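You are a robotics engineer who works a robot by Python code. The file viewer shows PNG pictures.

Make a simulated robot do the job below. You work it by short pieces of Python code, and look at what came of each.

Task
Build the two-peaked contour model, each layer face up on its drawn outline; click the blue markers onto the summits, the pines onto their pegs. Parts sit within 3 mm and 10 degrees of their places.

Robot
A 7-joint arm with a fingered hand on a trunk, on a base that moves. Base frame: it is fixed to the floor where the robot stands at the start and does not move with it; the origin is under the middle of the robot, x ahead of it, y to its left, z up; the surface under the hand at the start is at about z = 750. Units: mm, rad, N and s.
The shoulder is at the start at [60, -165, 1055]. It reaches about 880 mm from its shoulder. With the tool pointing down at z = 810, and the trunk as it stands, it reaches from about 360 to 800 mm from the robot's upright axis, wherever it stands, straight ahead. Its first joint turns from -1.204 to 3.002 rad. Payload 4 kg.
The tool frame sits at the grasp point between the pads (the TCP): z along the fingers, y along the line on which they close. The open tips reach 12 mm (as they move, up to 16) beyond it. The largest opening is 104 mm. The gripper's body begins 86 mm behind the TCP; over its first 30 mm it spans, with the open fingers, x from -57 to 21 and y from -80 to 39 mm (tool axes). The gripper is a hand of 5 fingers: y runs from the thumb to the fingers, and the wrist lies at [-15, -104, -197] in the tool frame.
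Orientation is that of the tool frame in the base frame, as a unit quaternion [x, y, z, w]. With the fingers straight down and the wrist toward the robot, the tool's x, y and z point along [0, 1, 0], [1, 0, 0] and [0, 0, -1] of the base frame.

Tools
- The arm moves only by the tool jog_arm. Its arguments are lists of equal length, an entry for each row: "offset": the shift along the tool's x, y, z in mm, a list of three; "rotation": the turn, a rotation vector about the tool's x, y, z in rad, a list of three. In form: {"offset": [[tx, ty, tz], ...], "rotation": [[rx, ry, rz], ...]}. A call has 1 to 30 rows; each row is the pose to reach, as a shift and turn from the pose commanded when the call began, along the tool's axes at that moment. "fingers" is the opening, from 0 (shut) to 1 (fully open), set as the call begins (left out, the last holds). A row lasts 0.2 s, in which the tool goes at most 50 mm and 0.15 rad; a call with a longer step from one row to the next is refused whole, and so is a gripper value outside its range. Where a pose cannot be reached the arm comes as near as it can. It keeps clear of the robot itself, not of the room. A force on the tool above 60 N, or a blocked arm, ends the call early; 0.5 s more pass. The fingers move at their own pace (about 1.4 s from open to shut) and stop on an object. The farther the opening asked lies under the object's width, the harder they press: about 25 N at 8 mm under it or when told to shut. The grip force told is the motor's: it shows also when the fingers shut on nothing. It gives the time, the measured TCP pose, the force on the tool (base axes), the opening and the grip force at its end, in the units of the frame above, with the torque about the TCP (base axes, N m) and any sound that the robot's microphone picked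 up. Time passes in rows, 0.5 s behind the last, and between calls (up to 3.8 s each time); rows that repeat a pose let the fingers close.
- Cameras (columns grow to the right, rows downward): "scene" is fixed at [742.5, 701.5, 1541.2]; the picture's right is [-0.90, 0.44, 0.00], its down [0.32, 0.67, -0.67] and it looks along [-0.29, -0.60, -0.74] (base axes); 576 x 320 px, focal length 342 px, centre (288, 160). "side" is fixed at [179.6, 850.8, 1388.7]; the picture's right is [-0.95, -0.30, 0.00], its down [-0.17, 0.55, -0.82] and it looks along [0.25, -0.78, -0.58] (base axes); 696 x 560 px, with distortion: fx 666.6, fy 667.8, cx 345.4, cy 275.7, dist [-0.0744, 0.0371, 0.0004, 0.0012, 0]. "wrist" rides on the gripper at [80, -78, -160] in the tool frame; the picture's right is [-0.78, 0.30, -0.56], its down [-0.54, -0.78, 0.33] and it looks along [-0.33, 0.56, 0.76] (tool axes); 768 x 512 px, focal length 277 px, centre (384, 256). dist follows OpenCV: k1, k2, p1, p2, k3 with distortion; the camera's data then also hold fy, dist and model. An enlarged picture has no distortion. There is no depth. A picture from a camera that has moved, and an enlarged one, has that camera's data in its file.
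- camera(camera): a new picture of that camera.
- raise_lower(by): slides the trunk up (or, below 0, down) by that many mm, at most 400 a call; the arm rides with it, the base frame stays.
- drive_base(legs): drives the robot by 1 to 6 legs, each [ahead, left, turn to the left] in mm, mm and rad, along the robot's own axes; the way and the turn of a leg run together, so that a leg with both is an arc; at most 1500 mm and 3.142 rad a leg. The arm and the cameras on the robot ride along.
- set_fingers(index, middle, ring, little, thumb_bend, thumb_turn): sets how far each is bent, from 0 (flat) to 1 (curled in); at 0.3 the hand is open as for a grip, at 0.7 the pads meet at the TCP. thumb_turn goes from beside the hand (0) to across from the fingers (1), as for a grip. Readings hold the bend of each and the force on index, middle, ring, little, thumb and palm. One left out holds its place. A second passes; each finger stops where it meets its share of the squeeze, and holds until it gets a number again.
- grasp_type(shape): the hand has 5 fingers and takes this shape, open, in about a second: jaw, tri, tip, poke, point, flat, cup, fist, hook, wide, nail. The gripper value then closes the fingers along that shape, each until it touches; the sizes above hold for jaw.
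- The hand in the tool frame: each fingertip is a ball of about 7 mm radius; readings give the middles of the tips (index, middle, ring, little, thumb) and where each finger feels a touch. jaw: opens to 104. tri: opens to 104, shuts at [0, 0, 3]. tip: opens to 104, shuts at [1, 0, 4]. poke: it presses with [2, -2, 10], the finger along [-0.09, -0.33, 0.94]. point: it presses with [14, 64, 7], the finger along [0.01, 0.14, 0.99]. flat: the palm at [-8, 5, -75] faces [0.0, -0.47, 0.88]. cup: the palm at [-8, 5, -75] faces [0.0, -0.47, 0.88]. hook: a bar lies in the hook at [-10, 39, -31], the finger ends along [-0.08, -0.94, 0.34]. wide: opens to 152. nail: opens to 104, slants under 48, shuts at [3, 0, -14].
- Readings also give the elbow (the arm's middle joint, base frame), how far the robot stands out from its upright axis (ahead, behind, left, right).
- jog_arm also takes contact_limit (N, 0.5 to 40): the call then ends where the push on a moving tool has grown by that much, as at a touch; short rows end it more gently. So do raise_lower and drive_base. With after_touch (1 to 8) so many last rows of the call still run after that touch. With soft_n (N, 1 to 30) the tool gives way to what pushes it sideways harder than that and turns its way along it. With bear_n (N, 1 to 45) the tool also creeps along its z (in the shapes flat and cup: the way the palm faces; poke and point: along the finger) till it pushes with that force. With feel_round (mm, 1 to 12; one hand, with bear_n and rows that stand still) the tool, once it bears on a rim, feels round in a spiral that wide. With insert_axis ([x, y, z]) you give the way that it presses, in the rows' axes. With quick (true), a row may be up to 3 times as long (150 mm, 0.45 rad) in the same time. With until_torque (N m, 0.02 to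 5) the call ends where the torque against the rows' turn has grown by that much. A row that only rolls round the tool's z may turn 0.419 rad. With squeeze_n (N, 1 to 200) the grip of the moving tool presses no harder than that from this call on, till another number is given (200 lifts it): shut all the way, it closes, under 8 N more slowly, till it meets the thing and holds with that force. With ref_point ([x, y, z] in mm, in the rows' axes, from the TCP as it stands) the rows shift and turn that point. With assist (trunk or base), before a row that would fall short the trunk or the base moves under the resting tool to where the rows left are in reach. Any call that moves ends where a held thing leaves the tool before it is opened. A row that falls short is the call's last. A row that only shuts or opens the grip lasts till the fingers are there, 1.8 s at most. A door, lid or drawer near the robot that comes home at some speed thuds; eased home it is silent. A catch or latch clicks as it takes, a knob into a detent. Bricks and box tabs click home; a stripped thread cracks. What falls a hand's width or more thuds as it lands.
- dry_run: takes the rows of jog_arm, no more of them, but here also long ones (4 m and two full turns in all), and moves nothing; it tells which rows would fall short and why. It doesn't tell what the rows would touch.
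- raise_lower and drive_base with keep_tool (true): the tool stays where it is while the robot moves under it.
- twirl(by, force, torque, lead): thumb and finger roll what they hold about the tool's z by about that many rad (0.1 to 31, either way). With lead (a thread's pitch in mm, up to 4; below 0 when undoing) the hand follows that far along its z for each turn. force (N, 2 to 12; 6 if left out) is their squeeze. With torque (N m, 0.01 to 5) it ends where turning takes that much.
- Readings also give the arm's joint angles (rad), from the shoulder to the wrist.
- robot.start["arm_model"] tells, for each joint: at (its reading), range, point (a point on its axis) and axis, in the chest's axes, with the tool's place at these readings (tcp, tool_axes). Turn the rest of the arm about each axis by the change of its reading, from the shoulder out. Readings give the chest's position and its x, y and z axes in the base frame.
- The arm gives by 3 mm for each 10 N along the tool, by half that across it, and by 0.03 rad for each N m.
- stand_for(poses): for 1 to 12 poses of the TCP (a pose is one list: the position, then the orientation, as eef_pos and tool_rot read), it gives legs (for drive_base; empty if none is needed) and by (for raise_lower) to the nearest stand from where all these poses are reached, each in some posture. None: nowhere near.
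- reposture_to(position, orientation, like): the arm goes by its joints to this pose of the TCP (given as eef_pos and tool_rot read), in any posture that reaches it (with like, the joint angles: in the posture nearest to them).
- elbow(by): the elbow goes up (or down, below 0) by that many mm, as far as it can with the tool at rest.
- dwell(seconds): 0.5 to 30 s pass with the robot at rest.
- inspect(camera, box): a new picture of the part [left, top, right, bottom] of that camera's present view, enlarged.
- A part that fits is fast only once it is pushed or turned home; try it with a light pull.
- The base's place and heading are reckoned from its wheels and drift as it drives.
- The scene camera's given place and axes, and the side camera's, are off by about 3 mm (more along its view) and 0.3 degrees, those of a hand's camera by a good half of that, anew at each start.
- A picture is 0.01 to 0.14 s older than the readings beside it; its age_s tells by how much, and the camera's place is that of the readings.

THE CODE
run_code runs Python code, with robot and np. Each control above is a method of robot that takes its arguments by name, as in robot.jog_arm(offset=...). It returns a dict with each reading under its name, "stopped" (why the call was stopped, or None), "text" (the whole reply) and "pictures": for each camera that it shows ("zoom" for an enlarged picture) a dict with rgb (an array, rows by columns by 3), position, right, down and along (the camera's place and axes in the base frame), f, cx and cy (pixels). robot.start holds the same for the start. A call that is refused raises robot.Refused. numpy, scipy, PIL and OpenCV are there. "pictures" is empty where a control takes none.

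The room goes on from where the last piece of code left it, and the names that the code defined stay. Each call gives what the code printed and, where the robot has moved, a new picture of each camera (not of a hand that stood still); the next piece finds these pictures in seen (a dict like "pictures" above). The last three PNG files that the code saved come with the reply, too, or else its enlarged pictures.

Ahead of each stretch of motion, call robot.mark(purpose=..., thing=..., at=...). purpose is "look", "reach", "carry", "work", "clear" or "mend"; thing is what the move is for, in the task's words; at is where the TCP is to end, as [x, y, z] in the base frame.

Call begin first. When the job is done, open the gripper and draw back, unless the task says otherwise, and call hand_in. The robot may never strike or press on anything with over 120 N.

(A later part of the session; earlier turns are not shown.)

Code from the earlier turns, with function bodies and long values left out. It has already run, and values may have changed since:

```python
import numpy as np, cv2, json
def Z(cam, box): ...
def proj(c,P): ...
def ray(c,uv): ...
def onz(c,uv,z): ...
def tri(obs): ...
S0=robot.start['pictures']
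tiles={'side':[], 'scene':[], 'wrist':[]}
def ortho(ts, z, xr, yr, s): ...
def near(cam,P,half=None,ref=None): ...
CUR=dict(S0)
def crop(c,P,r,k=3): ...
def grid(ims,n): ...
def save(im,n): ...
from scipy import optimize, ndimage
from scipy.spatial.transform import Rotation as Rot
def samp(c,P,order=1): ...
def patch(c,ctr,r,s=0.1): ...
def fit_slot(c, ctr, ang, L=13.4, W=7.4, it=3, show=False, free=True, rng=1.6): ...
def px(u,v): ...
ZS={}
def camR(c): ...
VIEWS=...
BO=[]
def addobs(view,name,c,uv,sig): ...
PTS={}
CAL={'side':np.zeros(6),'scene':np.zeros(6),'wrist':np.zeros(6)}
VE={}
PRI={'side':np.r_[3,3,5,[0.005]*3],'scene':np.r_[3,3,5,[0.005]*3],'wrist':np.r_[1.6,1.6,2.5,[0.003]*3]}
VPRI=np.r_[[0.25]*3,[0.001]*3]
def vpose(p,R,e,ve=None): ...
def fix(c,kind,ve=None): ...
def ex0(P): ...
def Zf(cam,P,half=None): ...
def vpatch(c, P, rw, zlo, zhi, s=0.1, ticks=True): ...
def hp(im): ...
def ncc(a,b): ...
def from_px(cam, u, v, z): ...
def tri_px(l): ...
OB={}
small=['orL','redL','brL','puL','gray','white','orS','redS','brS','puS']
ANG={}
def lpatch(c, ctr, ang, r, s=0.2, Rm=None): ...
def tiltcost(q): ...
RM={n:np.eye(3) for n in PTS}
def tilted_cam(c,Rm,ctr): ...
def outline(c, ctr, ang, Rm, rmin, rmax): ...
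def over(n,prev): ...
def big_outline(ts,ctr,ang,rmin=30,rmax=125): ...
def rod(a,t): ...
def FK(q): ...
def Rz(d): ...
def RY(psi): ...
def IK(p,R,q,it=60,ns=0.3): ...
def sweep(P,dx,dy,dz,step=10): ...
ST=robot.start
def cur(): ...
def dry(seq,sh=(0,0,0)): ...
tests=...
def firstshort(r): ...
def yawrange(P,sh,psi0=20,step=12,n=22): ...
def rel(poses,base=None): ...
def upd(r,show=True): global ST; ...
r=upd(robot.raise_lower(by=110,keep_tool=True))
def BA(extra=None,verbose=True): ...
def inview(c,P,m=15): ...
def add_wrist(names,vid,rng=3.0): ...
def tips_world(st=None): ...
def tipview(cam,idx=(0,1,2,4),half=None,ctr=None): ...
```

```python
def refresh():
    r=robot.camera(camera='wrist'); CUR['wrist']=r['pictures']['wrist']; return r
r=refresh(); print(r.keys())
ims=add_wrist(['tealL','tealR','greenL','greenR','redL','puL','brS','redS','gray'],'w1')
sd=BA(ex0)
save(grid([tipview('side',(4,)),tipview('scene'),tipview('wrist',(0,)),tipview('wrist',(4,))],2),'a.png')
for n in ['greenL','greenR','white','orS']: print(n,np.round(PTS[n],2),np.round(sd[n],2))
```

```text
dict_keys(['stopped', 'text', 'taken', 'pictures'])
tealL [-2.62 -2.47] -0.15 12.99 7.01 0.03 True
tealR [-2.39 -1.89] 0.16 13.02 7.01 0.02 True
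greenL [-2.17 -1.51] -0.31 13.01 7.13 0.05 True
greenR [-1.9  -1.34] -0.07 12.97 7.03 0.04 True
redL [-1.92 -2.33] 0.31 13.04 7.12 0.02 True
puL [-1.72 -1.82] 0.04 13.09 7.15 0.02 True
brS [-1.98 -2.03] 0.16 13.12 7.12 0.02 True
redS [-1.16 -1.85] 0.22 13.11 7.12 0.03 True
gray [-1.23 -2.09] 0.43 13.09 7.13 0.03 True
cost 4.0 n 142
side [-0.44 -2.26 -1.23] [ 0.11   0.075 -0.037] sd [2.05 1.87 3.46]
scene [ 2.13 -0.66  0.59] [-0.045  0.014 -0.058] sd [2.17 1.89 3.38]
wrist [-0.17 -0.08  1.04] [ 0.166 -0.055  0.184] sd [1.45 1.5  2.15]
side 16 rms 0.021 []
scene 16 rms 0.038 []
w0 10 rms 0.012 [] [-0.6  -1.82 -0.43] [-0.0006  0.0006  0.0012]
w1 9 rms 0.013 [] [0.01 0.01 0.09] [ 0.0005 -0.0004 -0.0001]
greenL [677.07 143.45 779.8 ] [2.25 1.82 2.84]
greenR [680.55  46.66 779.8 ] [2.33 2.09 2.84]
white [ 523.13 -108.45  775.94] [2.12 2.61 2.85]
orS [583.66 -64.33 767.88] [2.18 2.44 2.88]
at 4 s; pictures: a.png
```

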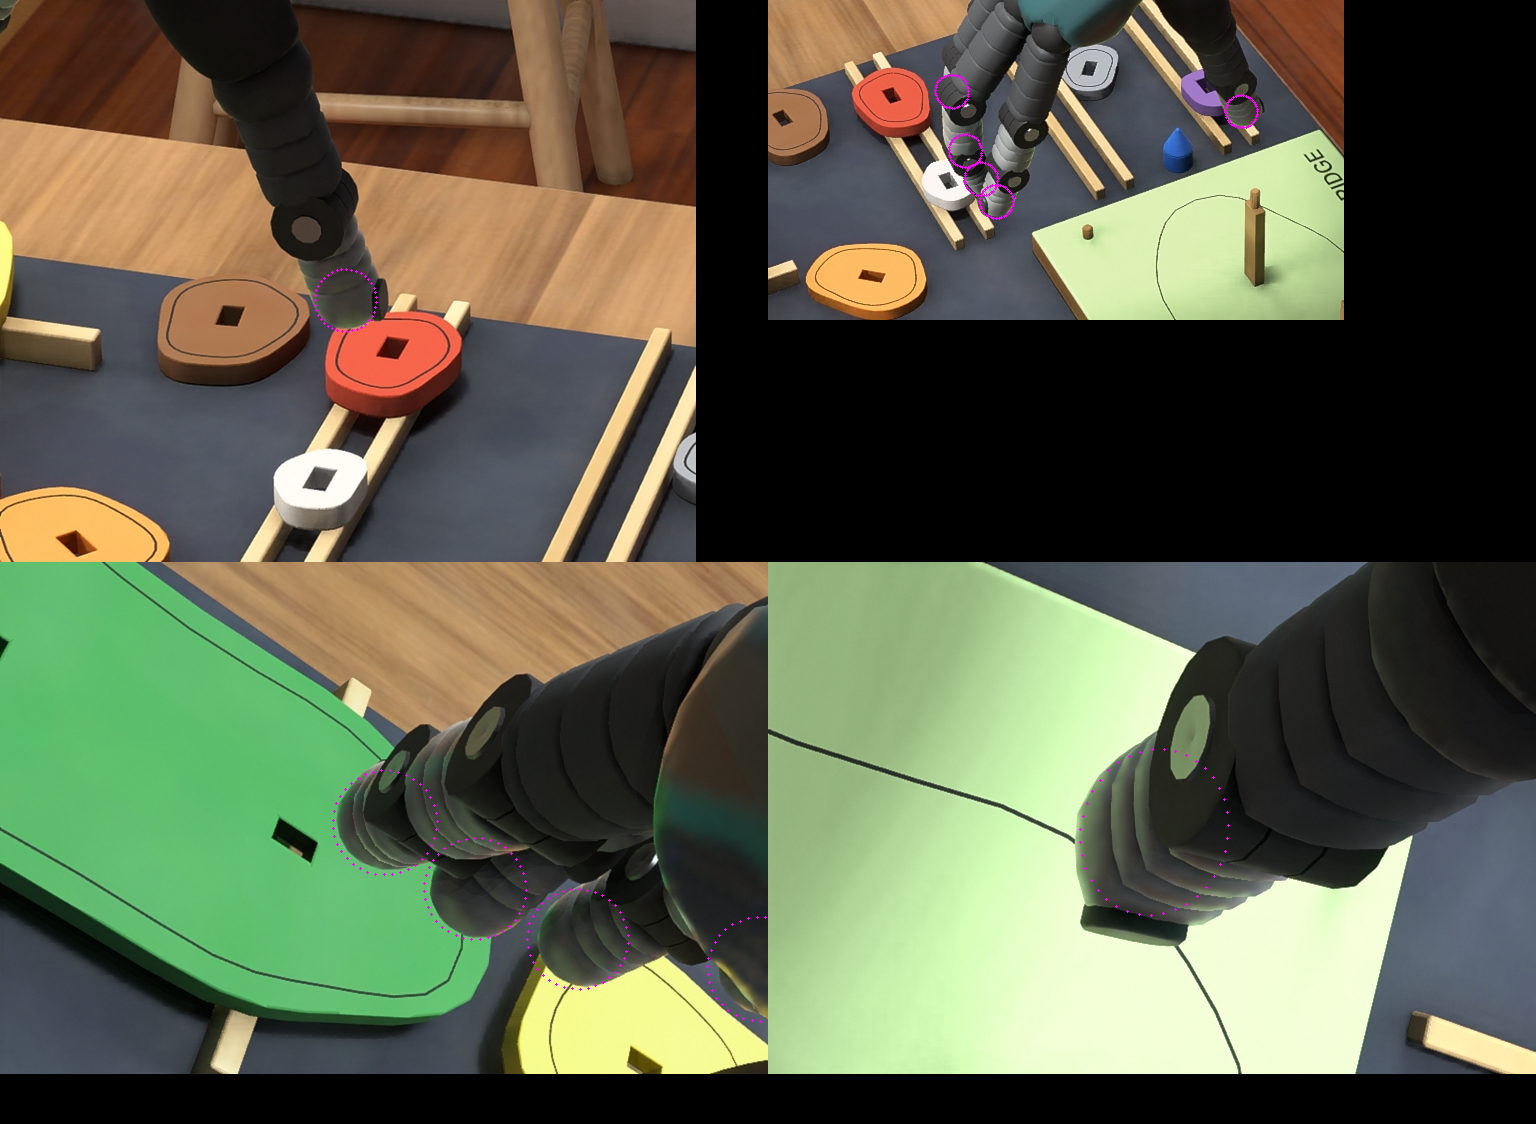

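```python
ZM=np.mean([PTS[n][2] for n in ['orS','brL','gray','brS']])-8   # mat top
ZB=ZM+16
print('mat',ZM,'board',ZB,'rails',PTS['white'][2]-8,PTS['greenL'][2]-8)
def score(kind,im):
    im=im.astype(float); R_,G_,B_=im[...,0],im[...,1],im[...,2]
    if kind=='wood': return (R_-G_)/(R_+G_+20)*200+2      # wood against pale green
    if kind=='pine': return (G_-np.maximum(R_,B_))-6
    if kind=='blue': return (B_-np.maximum(R_,G_))-25
def lateral(c,P,rw,zlo,zhi,kind,s=0.05):
    im,r=vpatch(c,P,rw,zlo,zhi,s,False); us=np.arange(-rw,rw+1e-6,s); out=[]
    if kind=='wood':
        g=im[...,1].astype(float)
        for row in g[::4]:
            i0=len(row)//2; bgL=row[:6].mean(); bgR=row[-6:].mean()
            dl=bgL-row; dr=bgR-row
            il=np.argmax(dl>25); ml=dl[il:il+14].max(); il=np.argmax(dl>ml/2)
            ir=np.argmax(dr[::-1]>25); mr=dr[::-1][ir:ir+14].max(); ir=len(row)-1-np.argmax(dr[::-1]>mr/2)
            out.append((us[il],us[ir]))
    else:
        m=score(kind,im)>0
        for row in m[::4]:
            lab,n=ndimage.label(ndimage.binary_closing(row,np.ones(9))); k=lab[len(row)//2]
            if k: w=np.where(lab==k)[0]; out.append((us[w[0]],us[w[-1]]))
    out=np.array(out); return np.median(out.mean(1)),np.median(out[:,1]-out[:,0]),out.mean(1).std(),r
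def axis(P,rw,zlo,zhi,kind,cams):
    P=np.array(P,float)
    for it in range(2):
        A=[];b=[];info=[]
        for c in cams:
            u,w,sd_,r=lateral(c,P,rw,zlo,zhi,kind); A.append(r[:2]); b.append(u); info.append((round(w,2),round(sd_,2)))
        d,res_,_,_=np.linalg.lstsq(np.array(A),np.array(b),rcond=None); P[:2]+=d
    return P,info,np.round(np.array(A)@d-np.array(b),2)
OB2={}
for n,P in OB.items():
    P=P+[-0.3,-1.3,-0.5]
    if n.startswith('post'): a=(P,8,P[2]-40,P[2]-25,'wood') if n=='postA' else (P,8,P[2]-40,P[2]-28,'wood')
    elif n.startswith('peg'): a=(P,5.5,ZB+1,ZB+5,'wood')
    elif n.startswith('pine'): a=(P,14,ZM+9,ZM+40,'pine')
    else: a=(P,13,ZM+10,ZM+22,'blue')
    cams=[Zf(cam,[P[0],P[1],(a[2]+a[3])/2]) for cam in ('side','scene')]
    try:
        Q,info,e=axis(*a,cams); OB2[n]=Q; print(n,np.round(Q,2),info)
    except Exception as ex: print(n,'fail',ex)
print(np.linalg.norm((OB2['postA']-OB2['postB'])[:2]),np.degrees(np.arctan2(*(OB2['postA']-OB2['postB'])[1::-1])))
```

```text
mat 759.8853560586015 board 775.8853560586015 rails 767.9366809317452 771.8038973546822
postA [399.49 134.02 855.67] [(np.float64(8.35), np.float64(0.02)), (np.float64(4.65), np.float64(0.03))]
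postB [404.26  33.28 839.49] [(np.float64(8.15), np.float64(0.01)), (np.float64(10.5), np.float64(0.03))]
peg1 [463.81 209.16 782.89] [(np.float64(5.75), np.float64(0.02)), (np.float64(5.8), np.float64(0.12))]
peg2 [470.57 -34.33 782.87] [(np.float64(5.65), np.float64(0.02)), (np.float64(5.7), np.float64(0.04))]
peg3 [332.06 204.25 782.5 ] [(np.float64(5.8), np.float64(0.08)), (np.float64(5.8), np.float64(0.07))]
peg4 [328.52 137.34 782.33] [(np.float64(5.75), np.float64(0.16)), (np.float64(5.65), np.float64(0.03))]
peg5 [330.98  70.39 782.41] [(np.float64(5.8), np.float64(0.01)), (np.float64(6.0), np.float64(0.03))]
pine1 [572.36 341.85 803.49] [(np.float64(12.6), np.float64(0.95)), (np.float64(16.45), np.float64(0.03))]
pine2 [547.76 210.01 803.08] [(np.float64(15.3), np.float64(0.03)), (np.float64(16.18), np.float64(0.04))]
pine3 [552.24  90.12 803.74] [(np.float64(14.75), np.float64(0.03)), (np.float64(15.95), np.float64(0.07))]
pine4 [554.33  30.42 803.13] [(np.float64(14.63), np.float64(0.04)), (np.float64(16.13), np.float64(0.08))]
pine5 [311.58 390.09 802.38] [(np.float64(16.03), np.float64(0.06)), (np.float64(16.1), np.float64(0.14))]
mk1 [588.36 194.63 785.33] [(np.float64(14.1), np.float64(0.04)), (np.float64(16.35), np.float64(0.03))]
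mk2 [395.68 -82.24 787.35] [(np.float64(13.9), np.float64(0.1)), (np.float64(15.15), np.float64(0.03))]
100.85582636646379 92.71180081644647
at 4 s; pictures: 263_zoom.png, 264_zoom.png, 265_zoom.png
```

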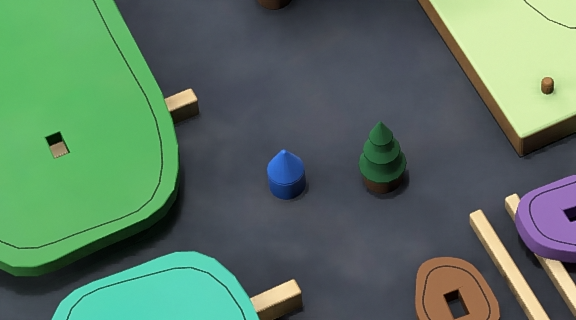

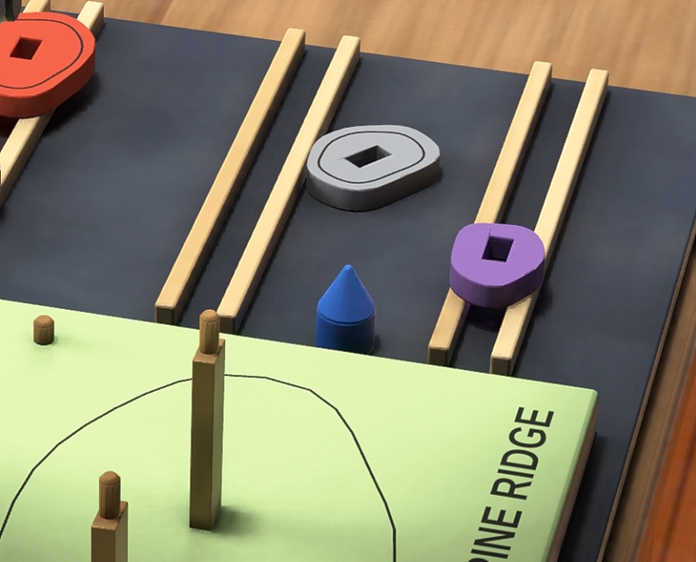

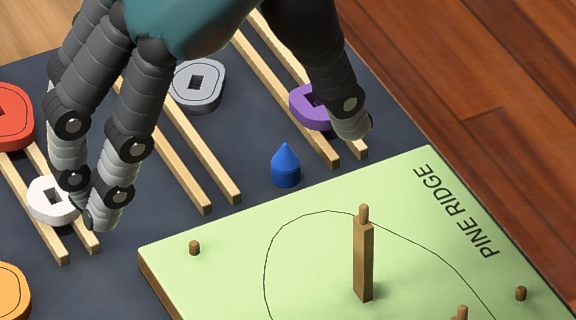

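```python
_lat=lateral
def lateral(c,P,rw,zlo,zhi,kind,s=0.05):
    if kind!='wood': return _lat(c,P,rw,zlo,zhi,kind,s)
    im,r=vpatch(c,P,rw,zlo,zhi,s,False); us=np.arange(-rw,rw+1e-6,s); out=[]
    for row in im[::4].astype(float):
        e=[]
        for rr in (row,row[::-1]):
            d=np.linalg.norm(rr-rr[:6].mean(0),axis=1); i=np.argmax(d>22); m=d[i:i+14].max(); e.append(np.argmax(d>m/2))
        out.append((us[e[0]],us[len(us)-1-e[1]]))
    out=np.array(out); return np.median(out.mean(1)),np.median(out[:,1]-out[:,0]),out.mean(1).std(),r
for n in ['postA','postB']:
    P=OB[n]+[-0.3,-1.3,-0.5]; cams=[Zf(cam,P-[0,0,25]) for cam in ('side','scene')]
    for lo,hi in [(-26,-20),(-40,-28),(-52,-44)]:
        Q,info,e=axis(P,8,P[2]+lo,P[2]+hi,'wood',cams); print(n,lo,np.round(Q,2),info)
        if lo==-26: OB2[n]=Q
OB2['postA'][2]=ZB+80; OB2['postB'][2]=ZB+64
d=OB2['postA']-OB2['postB']; PANG=np.arctan2(d[1],d[0]); print(np.linalg.norm(d[:2]),np.degrees(PANG))
def circ(P,r,n=24):
    t=np.linspace(0,2*np.pi,n+1); return np.array(P)+np.stack([r*np.cos(t),r*np.sin(t),0*t],1)
def rect(P,ang,L,W):
    a=np.array([np.cos(ang),np.sin(ang),0]); b=np.array([-a[1],a[0],0])
    return np.array([np.array(P)+i*a*L/2+j*b*W/2 for i,j in [(1,1),(1,-1),(-1,-1),(-1,1),(1,1)]])
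def view(c,P,rmm,lines=(),size=400,cols=None):
    # crop about P with polylines drawn
    dist=(np.array(P)-c['position'])@c['along']; r=rmm*c['f']/dist; k=size/(2*r); uv=proj(c,P)[0]
    M=np.array([[k,0,k*(r-uv[0]+0.5)-0.5],[0,k,k*(r-uv[1]+0.5)-0.5]],float)
    im=cv2.warpAffine(c['rgb'],M,(size,size),flags=cv2.INTER_CUBIC)
    for j,L in enumerate(lines):
        q=(proj(c,L)-uv+r)*k-0.5
        cv2.polylines(im,[np.round(q*16).astype(np.int32)],False,cols[j] if cols else (255,0,255),1,cv2.LINE_AA,4)
    return im
def postlines(n):
    P=OB2[n]; return [circ(P,1.25),circ(P-[0,0,1.5],2.5),rect(P-[0,0,11.5],PANG,12,6)]
ims=[]
for n in ['postA','postB']:
    for cam in ['side','scene','wrist']:
        c=near(cam,OB2[n]); c=fix(c,cam,VE['w1'] if cam=='wrist' else None); ims.append(view(c,OB2[n]-[0,0,6],13,postlines(n)))
for n in ['peg1','peg3','mk1']:
    c=fix(near('wrist',OB2[n]),'wrist',VE['w1']); P=OB2[n]
    ims.append(view(c,P,10 if n!='mk1' else 20,[circ([P[0],P[1],ZB+7],1.5),circ([P[0],P[1],ZB],2.9)] if n!='mk1' else [circ([P[0],P[1],ZM],8.3),circ([P[0],P[1],ZM+11],8.3),circ(P,0.5)]))
save(grid(ims,3),'a.png')
```

```text
postA -26 [400.76 129.95 855.67] [(np.float64(8.4), np.float64(0.01)), (np.float64(11.05), np.float64(0.04))]
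postA -40 [400.76 129.85 855.67] [(np.float64(8.35), np.float64(0.02)), (np.float64(11.0), np.float64(0.05))]
postA -52 [400.74 129.92 855.67] [(np.float64(8.35), np.float64(0.01)), (np.float64(11.0), np.float64(0.08))]
postB -26 [404.21  33.28 839.49] [(np.float64(8.2), np.float64(0.76)), (np.float64(10.6), np.float64(0.02))]
postB -40 [404.19  33.25 839.49] [(np.float64(8.2), np.float64(0.02)), (np.float64(10.55), np.float64(0.03))]
postB -52 [404.22  33.14 839.49] [(np.float64(8.15), np.float64(0.02)), (np.float64(10.3), np.float64(0.01))]
96.72586000327881 92.0409878107672
at 4 s; pictures: a.png
```

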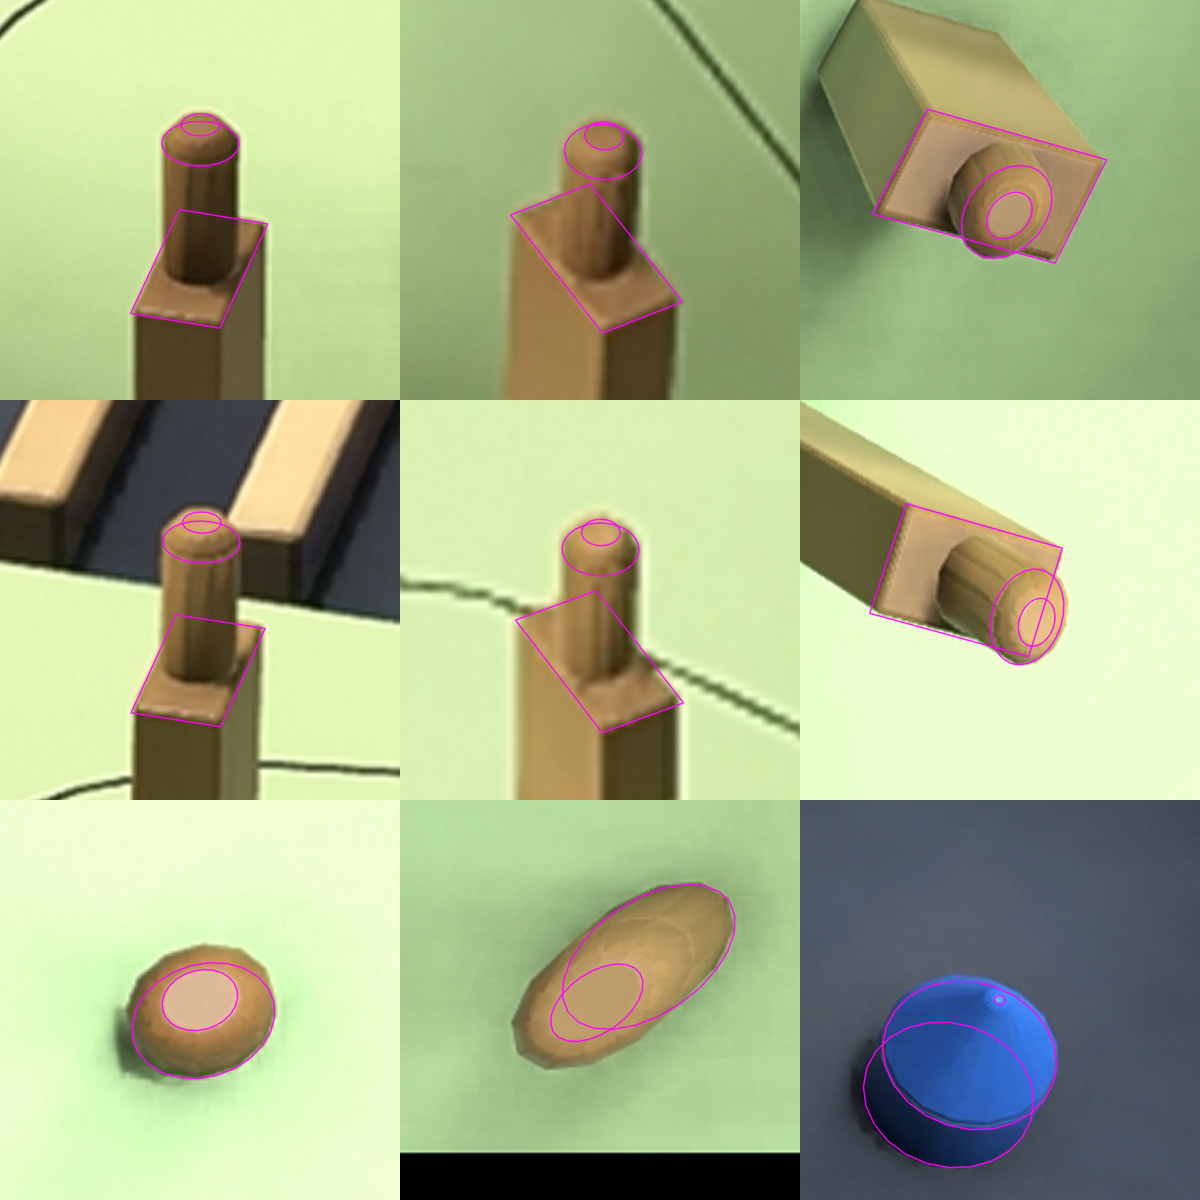

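```python
T={k:[fix(c,k) for c in tiles[k]] for k in ('side','scene')}
def Rzr(a): return Rot.from_rotvec([0,0,a]).as_matrix()
FLIP=dict(orL=0,redL=0,brL=1,puL=1,gray=0,white=0,orS=0,redS=0,brS=1,puS=0,green=0,teal=1,yel=0)
POSE={}  # part -> (origin on the top face, R); part x = the way that points along the posts' line (+y) when placed
for n in small:
    l=[]
    for cam in ['side','scene']:
        l.append(fit_slot(tilted_cam(fix(ZS[cam,n],cam),RM[n],PTS[n]),PTS[n],ANG[n],13.1,7.1)['ang'])
    a=0.7*l[0]+0.3*l[1]; ANG[n]=a
    POSE[n]=(PTS[n].copy(),RM[n]@Rzr(a+np.pi*FLIP[n]))
for n in ['green','teal','yel']:
    a,b=PTS[n+'L'],PTS[n+'R']; POSE[n]=((a+b)/2,Rzr(np.arctan2(*(a-b)[1::-1])+np.pi*FLIP[n]))
POSE['board']=(np.r_[((OB2['postA']+OB2['postB'])/2)[:2],ZB],Rzr(PANG))
HS=96.75/2
def trace(n,o,rmin,rmax,nth):
    p,R=POSE[n]; s=0.1; ctr=p+R@np.r_[o,0]
    cams=T['side'] if n!='puL' else [tilted_cam(c,RM[n],p) for c in T['side']]
    Rr=R if n!='puL' else RM[n].T@R
    im=ortho(cams,p[2]+0.15,(ctr[0]-70,ctr[0]+70),(ctr[1]-135,ctr[1]+135),s).astype(np.float32).sum(-1)
    rs=np.arange(rmin,rmax,0.05); out=[]
    for t in np.linspace(0,2*np.pi,nth,endpoint=False):
        d=Rr@np.array([np.cos(t),np.sin(t),0]); g=ndimage.map_coordinates(im,[(70-rs*d[0])/s,(135-rs*d[1])/s],order=1,mode='nearest')
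        k=18; r=np.zeros_like(g); r[k:-k]=np.minimum(g[:-2*k],g[2*k:])-g[k:-k]; r=ndimage.gaussian_filter1d(r,3)
        if rmax>100: r[(np.abs(rs*np.sin(t))<8)&(rs<60)]=0
        i=np.argmax(r>28); i=i+np.argmax(r[i:i+24]); out.append(rs[i] if r[i]>28 else np.nan)
    out=np.array(out); th=np.linspace(0,2*np.pi,nth,endpoint=False)
    ok=np.isfinite(out); out=np.interp(th,th[ok],out[ok],period=2*np.pi)
    med=ndimage.median_filter(out,21,mode='wrap'); bad=np.abs(out-med)>(6 if rmax>100 else 1.5)
    if n=='board': bad|=(out<45)|((np.abs(out*np.sin(th))<36)&(np.abs(out*np.cos(th))<75))
    out=np.interp(th,th[~bad],out[~bad],period=2*np.pi)
    return np.array(o)+np.stack([out*np.cos(th),out*np.sin(th)],1)
def resample(C,step):
    C=np.vstack([C,C[:1]]); s=np.r_[0,np.cumsum(np.linalg.norm(np.diff(C,axis=0),axis=1))]; n=int(s[-1]/step)
    u=np.linspace(0,s[-1],n,endpoint=False); f=lambda u:np.stack([np.interp(u%s[-1],s,C[:,k]) for k in (0,1)],1)
    P=f(u); t=f(u+1.5)-f(u-1.5); t/=np.linalg.norm(t,axis=1)[:,None]
    return P,np.stack([t[:,1],-t[:,0]],1)
LINE={}
for n in ['board','green','teal']: LINE[n]=[trace(n,[0,0],28,125,480)]
LINE['yel']=[trace('yel',[HS,0],9,48,180),trace('yel',[-HS,0],9,40,180)]
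for n in small: LINE[n]=[] if n in('white','puS') else [trace(n,[0,0],9,42,180)]
PREV=dict(green='board',teal='green',yel='teal',redL='orL',brL='redL',puL='brL',gray='puL',white='gray',redS='orS',brS='redS',puS='brS')
RIM={n:LINE[p][0] for n,p in PREV.items()}; RIM['orL']=LINE['yel'][0]-[HS,0]; RIM['orS']=LINE['yel'][1]+[HS,0]
def slotpts(o):
    P=[];N=[]
    for u in np.linspace(-5.3,5.3,12):
        for sg in(1,-1): P.append([o+u,sg*3.55]); N.append([0,-sg])
    for v in np.linspace(-2.4,2.4,8):
        for sg in(1,-1): P.append([o+sg*6.55,v]); N.append([-sg,0])
    return np.array(P,float),np.array(N,float)
MODEL={}
for n in POSE:
    L=[]; big=n in('board','green','teal','yel')
    for C in LINE[n]: L.append((*resample(C,3 if big else 1.5),0))
    if n!='board':
        for o in ([HS,-HS] if big else [0]): L.append((*slotpts(o),1))
        L.append((*resample(RIM[n],4 if big else 1.5),2))
    MODEL[n]=dict(P=np.vstack([np.c_[l[0],np.full(len(l[0]),0.15 if l[2]==0 else 0)] for l in L]),N=np.vstack([np.c_[l[1],np.zeros(len(l[1]))] for l in L]),T=np.concatenate([np.full(len(l[0]),l[2]) for l in L]))
def chroma(c): return c/(c.sum(-1,keepdims=True)+30)
FACE={}
for n in POSE:
    p,R=POSE[n]; Q=p+np.array([[0,9,0],[0,-9,0],[10,0,0],[-10,0,0]])@R.T
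    FACE[n]=np.median(samp(Zf('side',p),Q),0)
def find(c,n,pose,rng):
    M=MODEL[n]; p,R=pose; P=p+M['P']@R.T; N=M['N']@R.T; h,w=c['rgb'].shape[:2]
    uv=proj(c,P); ok=(uv[:,0]>8)&(uv[:,0]<w-8)&(uv[:,1]>8)&(uv[:,1]<h-8)&((P-c['position'])@c['along']>0)
    idx=np.where(ok)[0]
    if len(idx)==0: return idx,np.zeros((0,2))
    ds=0.06; k=13; m=int(rng/ds)+2*k; t=np.arange(-m,m+1)*ds
    col=samp(c,P[idx,None,:]+N[idx,None,:]*t[None,:,None]); col=ndimage.gaussian_filter1d(col,1.5,axis=1)
    face=(np.linalg.norm(chroma(col)-chroma(FACE[n]),axis=-1)<0.085)&(col.sum(-1)>0.42*FACE[n].sum())
    g=col.sum(-1); I=[];U=[]
    for j,i in enumerate(idx):
        if M['T'][i]==0:
            sc=np.zeros(len(t)); sc[k:-k]=(np.minimum(g[j,:-2*k],g[j,2*k:])-g[j,k:-k])/(g[j,2*k:]+20)*face[j,:-2*k]*face[j,2*k:]
            sc=ndimage.gaussian_filter1d(sc,2); sc[np.abs(t)>rng]=0; a=sc.argmax()
            if sc[a]<0.12: continue
            wv=np.clip(np.minimum(g[j,a-k],g[j,a+k])-g[j,a-k:a+k+1],0,None)**2; tq=(wv*t[a-k:a+k+1]).sum()/(wv.sum()+1e-9)
        else:
            d=np.zeros(len(t)); d[3:-3]=np.linalg.norm(col[j,6:]-col[j,:-6],axis=1)
            fl=np.zeros(len(t),bool); fl[2*k:]=face[j,k:-k]&face[j,:-2*k]&(np.linalg.norm(col[j,k:-k]-col[j,:-2*k],axis=1)<22)
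            d2=d*fl; d2[np.abs(t)>rng]=0; a=d2.argmax()
            if d2[a]<16 or d[a]<max(d[a-1],d[a+1]): continue
            tq=t[a]+ds*0.5*(d[a-1]-d[a+1])/(d[a-1]-2*d[a]+d[a+1]-1e-9)
        I.append(i); U.append(P[i]+N[i]*tq)
    return np.array(I,int),(proj(c,np.array(U)) if I else np.zeros((0,2)))
def moved(c,e):
    d=dict(c); Rr=Rot.from_rotvec(e[3:]).as_matrix(); d['position']=c['position']+e[:3]
    for k in ['right','down','along']: d[k]=Rr@c[k]
    return d
def track(cams,n=None,pose=None,static=(),rngs=(3,2,1.2,0.6,0.4),pp=(3,0.06),wp=(0.8,0.003),we0=None,verbose=True):
    # cams: list of (kind, corrected camera). Solves the pose of part n and the wrist camera's error.
    x=np.zeros(12)
    if we0 is not None: x[6:]=we0
    gp=lambda x:(pose[0]+x[:3],Rot.from_rotvec(x[3:6]).as_matrix()@pose[1])
    for rng in rngs:
        ms=[]
        for kind,c in cams:
            cc=moved(c,x[6:]) if kind=='wrist' else c
            for o in ([n] if n else [])+(list(static) if kind=='wrist' else []):
                I,U=find(cc,o,gp(x) if o==n else POSE[o],rng if o==n else min(rng,2.0))
                if len(I): ms.append((kind,c,o,I,U))
        def res(x,det=False):
            r=[]
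            for kind,c,o,I,U in ms:
                cc=moved(c,x[6:]) if kind=='wrist' else c; p,R=gp(x) if o==n else POSE[o]; M=MODEL[o]
                P=p+M['P'][I]@R.T; Nn=M['N'][I]@R.T; Tt=np.cross(R[:,2],Nn)
                a=proj(cc,P); tt=proj(cc,P+0.1*Tt)-a; tt/=np.linalg.norm(tt,axis=1)[:,None]
                e=((U-a)[:,0]*tt[:,1]-(U-a)[:,1]*tt[:,0])*((P-cc['position'])@cc['along'])/cc['f']
                sg={'side':0.07,'scene':0.13,'wrist':0.06}[kind]*np.where(M['T'][I]==2,2.0,1.0)
                r.append(e if det else e/sg)
            if det: return r
            return np.concatenate(r+[x[:3]/pp[0],x[3:6]/pp[1],x[6:9]/wp[0],x[9:]/wp[1]])
        s=optimize.least_squares(res,x,loss='cauchy',f_scale=max(1.2,rng*3),x_scale=np.r_[[1]*3,[.02]*3,[1]*3,[.005]*3],max_nfev=25); x=s.x
    sd=np.sqrt(np.diag(np.linalg.inv(s.jac.T@s.jac)))
    st={}
    for (kind,c,o,I,U),e in zip(ms,res(x,True)): st.setdefault((kind,o),[]).extend(e)
    if verbose: print('  ',' '.join(f'{k[0]}/{k[1]}:{len(e)}:{np.median(np.abs(e)):.2f}' for k,e in st.items()),'| sd',np.round(sd[:3],2),np.round(np.degrees(sd[3:6]),2),'| wrist err',np.round(x[6:9],2),np.round(x[9:],4))
    return (gp(x) if n else None),x[6:],st
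def pstr(pose):
    p,R=pose; return f'p {np.round(p,2)} yaw {np.degrees(np.arctan2(R[1,0],R[0,0])):.2f} normal {np.round(R[:2,2],4)}'
def boxcam(cam,pts,m=8):
    c=CUR[cam]; h,w=c['rgb'].shape[:2]; uv=proj(fix(c,cam),pts); lo=uv.min(0)-m; hi=uv.max(0)+m
    hw_=max((hi[0]-lo[0])/2,(hi[1]-lo[1])/2*w/h,w/12); hw_=min(hw_,w/2); hh=hw_*h/w; mid_=(lo+hi)/2
    x0=np.clip(mid_[0]-hw_,0,w-2*hw_); y0=np.clip(mid_[1]-hh,0,h-2*hh)
    return (cam,fix(Z(cam,[round(x0),round(y0),min(w,round(x0+2*hw_)),min(h,round(y0+2*hh))]),cam))
def partcams(n,pose,kinds=('side','scene','wrist')):
    P=pose[0]+MODEL[n]['P']@pose[1].T; out=[]
    for k in kinds:
        if n in('board','green','teal','yel'):
            for sg in(1,-1):
                Q=P[MODEL[n]['P'][:,0]*sg>0]
                if inview(CUR[k],Q.mean(0),-60): out.append(boxcam(k,Q,4))
        elif inview(CUR[k],pose[0],0): out.append(boxcam(k,P,8 if k!='wrist' else 14))
    return out
for n in ['green','puL','white','brS']:
    p0=(POSE[n][0]+[1,-0.8,0.7],Rot.from_rotvec([0.02,-0.02,0.02]).as_matrix()@POSE[n][1])
    cams=partcams(n,POSE[n])+partcams('board',POSE['board'],['wrist'])
    ps,we,_=track(cams,n,p0,['board']); print(n,pstr(ps),'\n   was',pstr(POSE[n]))
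im=np.full((900,1300,3),255,np.uint8)
for n in RIM:
    o=np.array([HS if n in('orL','redL','brL','puL','gray','white') else (-HS if n in small else 0),0])
    cv2.polylines(im,[((RIM[n]+o)*[-5,5]+[650,450]).astype(np.int32)],True,[int(v) for v in FACE[n]*0.8],2)
save(im,'a.png')
```

```text
side/green:652:0.03 scene/green:542:0.07 wrist/green:515:0.04 wrist/board:195:0.03 | sd [0.01 0.01 0.01] [0.01 0.01 0.01] | wrist err [0.09 0.08 0.18] [ 0.0004 -0.0002 -0.0003]
green p [678.81  95.03 779.78] yaw 92.07 normal [0.0001 0.0005] 
   was p [678.81  95.06 779.8 ] yaw 92.06 normal [0. 0.]
   side/puL:220:0.04 scene/puL:215:0.05 wrist/puL:218:0.07 wrist/board:195:0.02 | sd [0.01 0.02 0.02] [0.05 0.06 0.08] | wrist err [ 0.67 -0.    0.14] [ 0.0006  0.0015 -0.0003]
puL p [480.51 272.48 772.43] yaw 179.96 normal [-0.1935 -0.0061] 
   was p [480.5  272.63 772.54] yaw -179.97 normal [-0.1952 -0.0063]
   side/white:84:0.07 scene/white:54:0.15 wrist/white:45:0.08 wrist/board:195:0.02 | sd [0.04 0.1  0.07] [0.17 0.28 0.25] | wrist err [-0.07 -0.16  0.3 ] [ 0.0011 -0.0007 -0.0005]
white p [ 523.08 -108.19  775.94] yaw 91.64 normal [0.0317 0.0115] 
   was p [ 523.13 -108.45  775.94] yaw 92.01 normal [0. 0.]
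   side/brS:172:0.05 scene/brS:155:0.09 wrist/brS:165:0.13 wrist/board:195:0.03 | sd [0.01 0.02 0.02] [0.07 0.1  0.12] | wrist err [ 0.69 -0.11  0.18] [ 0.0009  0.0015 -0.0006]
brS p [548.01 288.07 767.83] yaw -93.43 normal [ 0.0002 -0.0014] 
   was p [547.96 288.13 767.89] yaw -93.72 normal [0. 0.]
at 4 s; pictures: a.png
```

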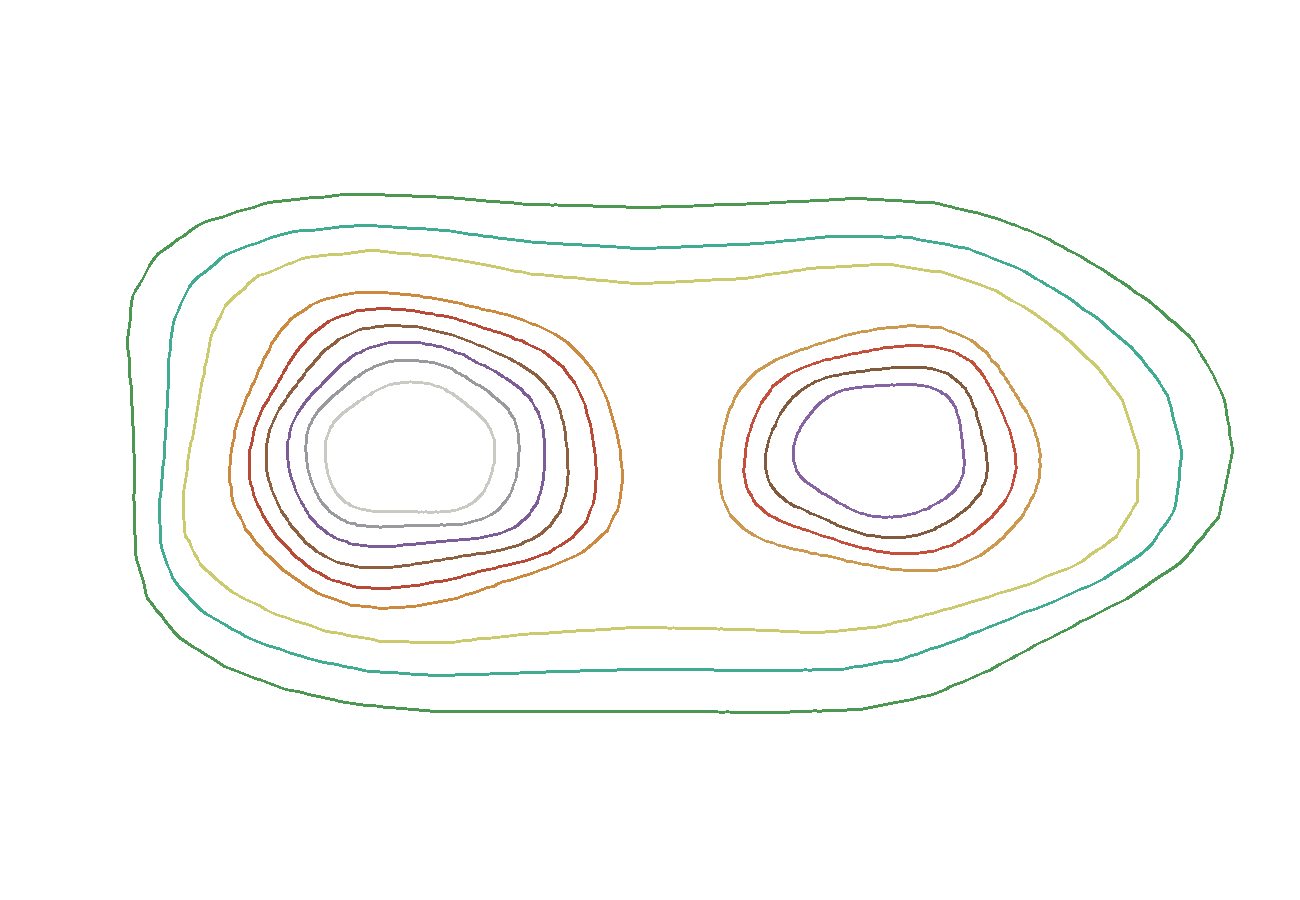

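```python
from scipy.spatial.transform import Slerp
RCT=[]
def toolpose():
    p,R=cur(); return p,R
CMD=cur()
def path(wps,v=190,w=0.70,sm=0.45,start=None):
    # wps: (P,R[,speed]); returns rows with rounded corners and eased ends
    pts=[start or CMD]+[(np.array(a[0],float),a[1]) for a in wps]; ts=[0]
    for i,a in enumerate(wps):
        d=np.linalg.norm(pts[i+1][0]-pts[i][0]); an=np.linalg.norm(Rot.from_matrix(pts[i][1].T@pts[i+1][1]).as_rotvec())
        ts.append(ts[-1]+max(d/(a[2] if len(a)>2 else v),an/w,0.02))
    off,rot=rel(pts[1:],pts[0]); X=np.vstack([np.zeros(6),np.c_[off,rot]])
    n=max(1,int(np.ceil((ts[-1]+sm)/0.2))); tt=np.linspace(0,ts[-1]+sm,n+1)[1:]
    u=np.linspace(-sm,0,21)
    rows=np.array([[np.interp(t+u,ts,X[:,k]).mean() for k in range(6)] for t in tt])
    return rows
def apply(base,row): return base[0]+base[1]@row[:3], base[1]@Rot.from_rotvec(row[3:]).as_matrix()
def jog(rows,check=True,show=True,**kw):
    global CMD
    rows=np.array(rows,float); assert len(rows)<=30,len(rows)
    if check:
        d=robot.dry_run(offset=rows[:,:3].tolist(),rotation=rows[:,3:].tolist())
        assert 'every row is in reach' in d['text'],d['text']
    r=robot.jog_arm(offset=rows[:,:3].tolist(),rotation=rows[:,3:].tolist(),**kw); upd(r,show)
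    if r['stopped'] or 'bear_n' in kw or 'soft_n' in kw: CMD=cur()
    else: CMD=apply(CMD,rows[-1])
    p,R=cur()
    if show: print('   meas-cmd',np.round(p-CMD[0],2),np.round(Rot.from_matrix(R@CMD[1].T).as_rotvec(),4),'ff',r['finger forces'],'q',np.round(r['joint angles'],2))
    for l in r['text'].split('\n'):
        if any(k in l.lower() for k in ('sound','click','thud','heard','short','microph')): print('   !!',l)
    if 'wrist' not in r['pictures']: refresh()
    return r
def go(wps,v=190,w=0.70,sm=0.45,hold=0,**kw):
    rows=path(wps,v,w,sm)
    if hold: rows=np.vstack([rows]+[rows[-1:]]*hold)
    return jog(rows,**kw)
def shape(s):
    r=upd(robot.grasp_type(shape=s)); print(r['fingertips'],r['bend']); return r
def centroid(C):
    m=cv2.moments(C.astype(np.float32)); return np.array([m['m10']/m['m00'],m['m01']/m['m00']]),abs(m['m00'])
for n in ['green','teal','yel']:
    C=RIM[n]; print(n,centroid(C),[(x,np.round([C[C[:,1]>0][np.abs(C[C[:,1]>0][:,0]-x).argmin(),1],C[C[:,1]<0][np.abs(C[C[:,1]<0][:,0]-x).argmin(),1]],1)) for x in (25,12,0,-12,-28)])
robot.mark(purpose='reach',thing='green layer (the lowest)',at=[679,96,780])
shape('wide')
p,R=POSE['green']; G=p+R@np.array([1.0,1.6,0])
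r=go([([640,G[1],865],RY(2.06)),([G[0],G[1],835],RY(2.06)),([G[0],G[1],803],RY(2.06),100)],fingers=0.8)
print(r['fingertips'],r['bend'])
```

```text
green (array([-0.15833709,  0.05665216]), 19802.74259049259) [(25, array([ 52.3, -49.2])), (12, array([ 52.3, -48.8])), (0, array([ 52.2, -48.6])), (-12, array([ 52.4, -49. ])), (-28, array([ 52.4, -49.6]))]
teal (array([1.09087319, 0.22308978]), 15747.979247279725) [(25, array([ 44.5, -41.7])), (12, array([ 44.1, -40.9])), (0, array([ 43.9, -40.4])), (-12, array([ 44. , -40.8])), (-28, array([ 44. , -41.9]))]
yel (array([ 1.7897403 , -0.07527907]), 12527.600662643894) [(25, array([ 36.9, -35.5])), (12, array([ 36. , -34.2])), (0, array([ 35.5, -33.4])), (-12, array([ 35.7, -33.9])), (-28, array([ 36.3, -35.7]))]
t 5.3 pos [501.7  95.5 957.8] psi 0.0 zax [-0.0014  0.0014 -1.    ] F [0.3, 0.6, -0.5] w 150.0 gf 0.1 stop None {}
[[6.1, 82.8, -12.8], [-11.4, 80.1, -10.7], [-28.2, 79.0, -13.5], [-44.5, 74.7, -35.1], [0.5, -83.5, -14.4]] [0.14, 0.18, 0.17, 0.03, 0.0, 1.0]
t 8.6 pos [676.7  96.6 804.3] psi 1.94 zax [-0.0014  0.0014 -1.    ] F [-0.4, 1.5, -0.6] w 123.1 gf 0.0 stop None {}
   meas-cmd [-0.47  0.6   1.3 ] [ 0.0014  0.0014 -0.002 ] ff [0.0, 0.0, 0.1, 0.0, 0.0, 0.1] q [ 0.87  0.44 -0.9   1.36  0.5  -1.18  0.66]
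[[6.3, 67.0, -3.6], [-11.5, 68.2, -1.0], [-27.8, 69.1, -5.2], [-42.0, 65.8, -24.4], [1.1, -68.2, -3.1]] [0.26, 0.25, 0.24, 0.18, 0.0, 0.98]
at 9 s; pictures: scene, wrist, side
```

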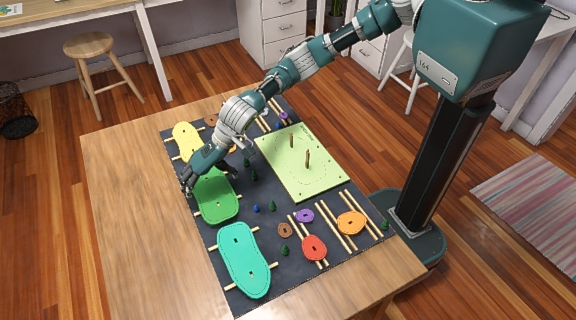

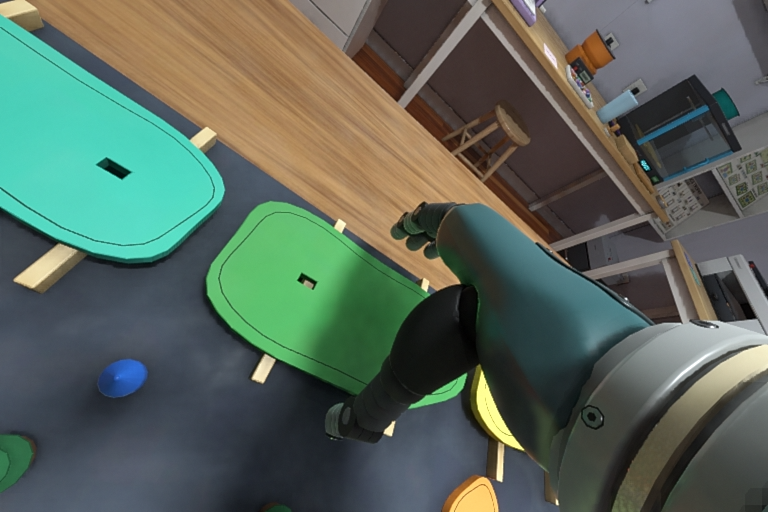

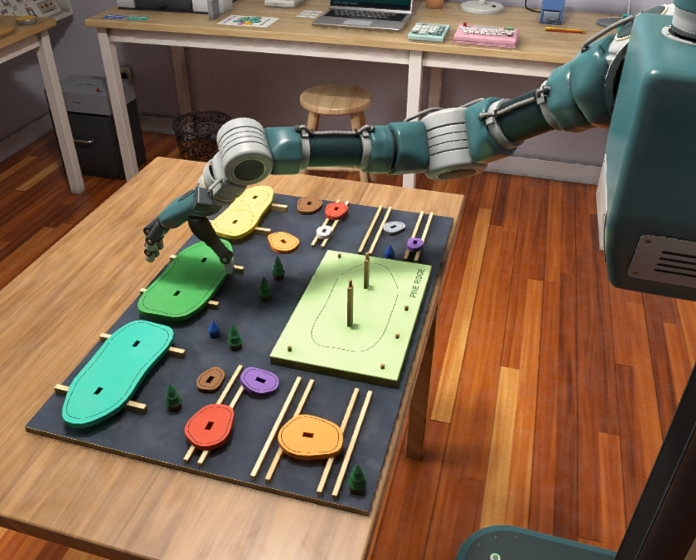

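```python
LOG=[]
def locate(static,verbose=True):
    refresh(); cams=[]
    for n in static: cams+=partcams(n,POSE[n],['wrist'])
    _,we,st=track(cams,None,None,static,rngs=(2,2,1.2,0.6,0.4),wp=(3,0.01),verbose=verbose)
    c=CUR['wrist']; LOG.append(dict(p=c['position'].copy(),R=camR(c),we=we,eef=np.array(ST['eef_pos']),rot=np.array(ST['tool_rot']),q=ST['joint angles']))
    d=np.array(ST['eef_pos'])-c['position']; print('   TCP error by wrist camera',np.round(we[:3]+np.cross(we[3:],d),2))
    return we
we=locate(['green','teal','orS'])
c=CUR['wrist']; p,R=cur(); print(R.T@(c['position']-p), S0['wrist']['position']-np.array(robot.start['eef_pos']))
TW=tips_world()
save(grid([tipview('side',(4,)),tipview('side',(0,1)),tipview('scene',(0,1)),tipview('wrist',(0,))],2),'a.png')
```

```text
wrist/green:415:0.05 wrist/teal:195:0.06 | sd [3. 3. 3.] [3.44 3.44 3.44] | wrist err [ 0.47 -0.76  0.22] [0.0016 0.0049 0.0001]
   TCP error by wrist camera [-0.31 -0.49 -0.29]
[  79.7073912   -77.76973141 -159.77759751] [-77.1  79.8 159.3]
at 9 s; pictures: a.png
```

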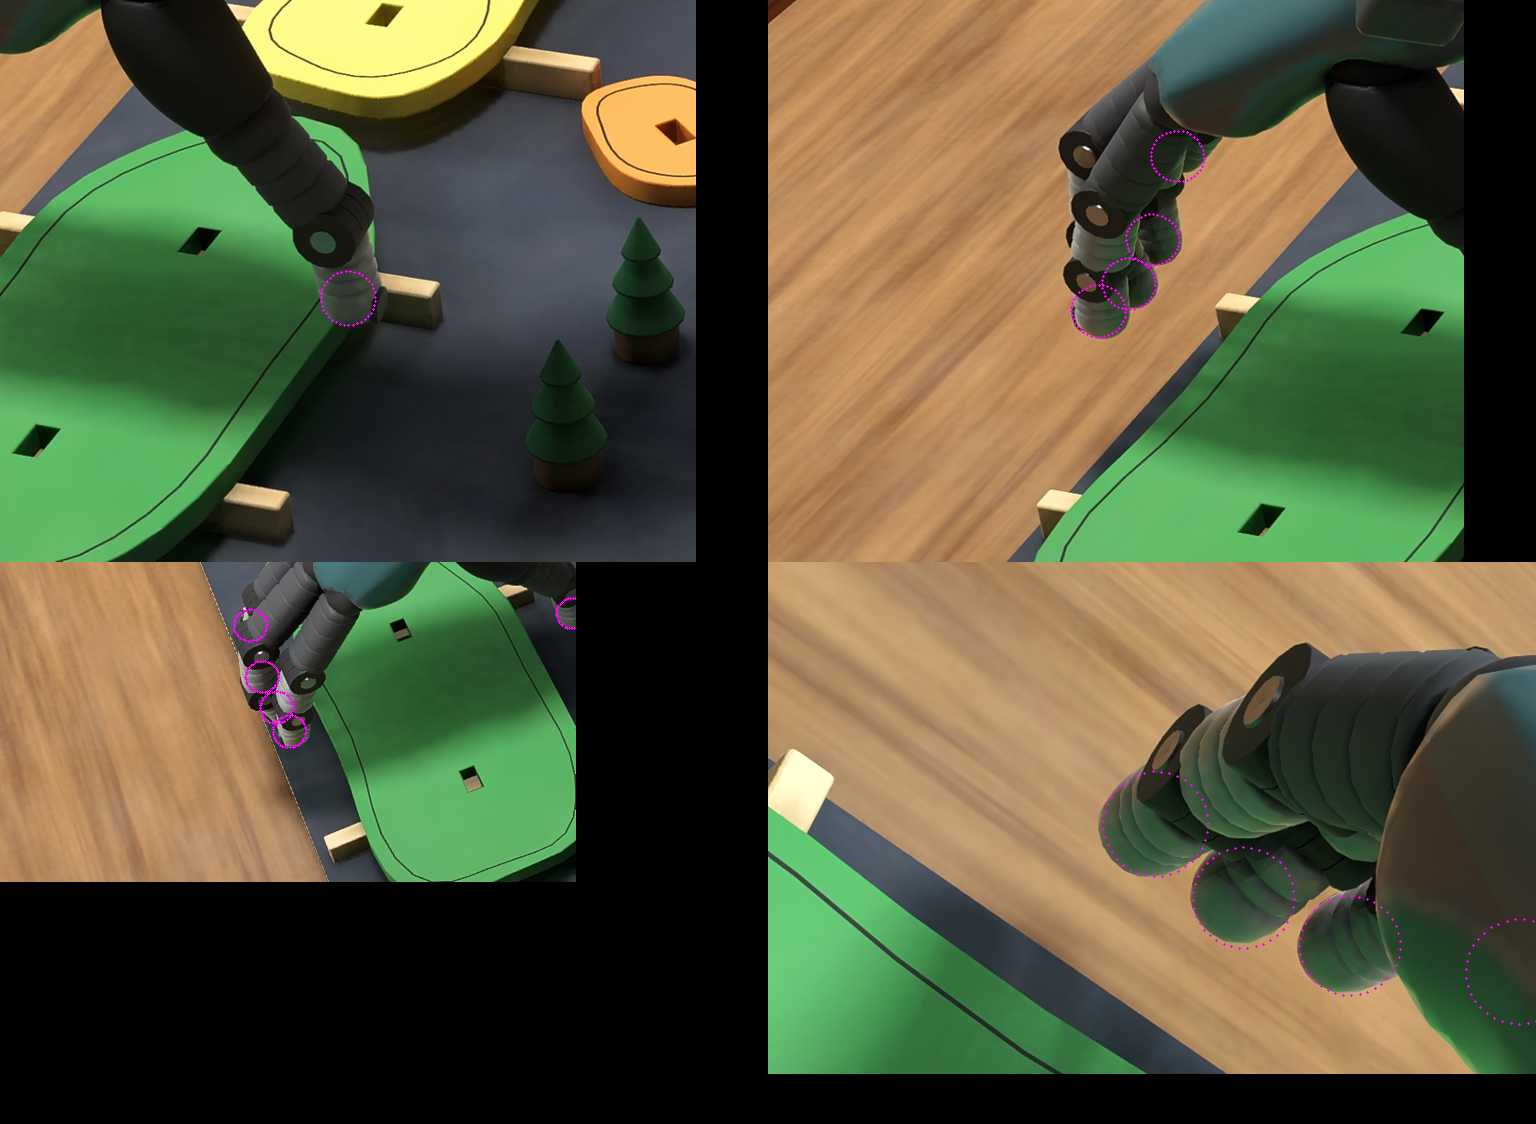

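```python
def bias(): return cur()[0]-CMD[0]
def grip(f,n=1,**kw):
    r=jog(np.zeros((n,6)),check=False,fingers=f,**kw); print('   tips',r['fingertips']); return r
tgt=np.array([G[0],G[1],779.3])-bias()*[0.5,0.5,0.7]
r=go([(tgt,RY(2.1),60)])
r=grip(0.61,2)
print(r['text'])
cams=partcams('green',POSE['green'])+partcams('teal',POSE['teal'],['wrist'])
ps,we,_=track(cams,'green',POSE['green'],['teal'],wp=(1.5,0.005)); print(pstr(ps),'\n',pstr(POSE['green']))
save(grid([tipview('side',(4,)),tipview('side',(0,1)),tipview('scene',(0,1)),tipview('wrist',(0,))],2),'a.png')
```

```text
t 9.9 pos [678.1  95.7 779.4] psi 1.94 zax [-0.0014  0.0014 -1.    ] F [0.2, 0.3, -0.4] w 123.1 gf 0.1 stop None {}
   meas-cmd [0.69 0.   1.01] [ 0.0014  0.0014 -0.0027] ff [0.0, 0.1, 0.0, 0.0, 0.0, 0.0] q [ 0.84  0.43 -0.9   1.32  0.48 -1.12  0.66]
t 11.4 pos [678.5  95.7 779.9] psi 1.94 zax [-0.0014  0.0014 -1.    ] F [0.9, 0.1, 0.5] w 94.1 gf 7.2 stop None {}
   meas-cmd [1.09 0.   1.51] [ 0.0014  0.0014 -0.0027] ff [6.5, 3.7, 1.1, 0.0, 10.5, 0.0] q [ 0.84  0.43 -0.9   1.32  0.48 -1.12  0.66]
   tips [[6.4, 55.5, 3.9], [-10.9, 55.3, 4.1], [-28.0, 56.4, 0.5], [-42.3, 49.4, -16.5], [-0.6, -56.5, 1.9]]
time_s: 11.4
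eef_pos: [678.5, 95.7, 779.9]
tool_rot: [0.695, 0.719, 0.0, -0.001]
force: [0.9, 0.1, 0.5]
mean force: [0.01, -0.01, 0.64]
torque: [-0.01, 0.04, -0.03]
width: 94.1
gripper_force: 7.2
shape: wide
bend: [0.33, 0.33, 0.33, 0.4, 0.33, 0.97]
finger forces: [6.5, 3.7, 1.1, 0.0, 10.5, 0.0]
fingertips: [[6.4, 55.5, 3.9], [-10.9, 55.3, 4.1], [-28.0, 56.4, 0.5], [-42.3, 49.4, -16.5], [-0.6, -56.5, 1.9]]
touch: [[7.3, 49.6, 1.5], [-11.6, 49.9, 4.2], [-28.1, 51.5, 1.5], -, [0.4, -50.9, 0.6]]
joint angles: [0.843, 0.431, -0.902, 1.316, 0.482, -1.124, 0.661]
elbow: [302.1, -97.0, 964.4]
joints allow a turn about the tool's z of: [1.571, -1.396]
trunk travel left (down, up): [-660.0, 250.0]
robot x, y, heading: [-1.5, 200.7, -0.004]
stands out: [755.0, 240.0, 240.0, 376.0]
chest position: [4.3, 195.0, 1165.4]
chest axes: [[1.0, -0.0013, -0.003], [0.0013, 1.0, 0.002], [0.003, -0.002, 1.0]]
   side/green:467:0.03 scene/green:257:0.07 wrist/green:397:0.05 wrist/teal:187:0.05 | sd [0.01 0.02 0.01] [0.01 0.01 0.01] | wrist err [-0.28  0.09 -0.25] [0.0005 0.0026 0.0015]
p [677.54  95.15 779.78] yaw 91.49 normal [-0.0001  0.0003] 
 p [678.81  95.06 779.8 ] yaw 92.06 normal [0. 0.]
at 11 s; pictures: scene, wrist, side, a.png
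```

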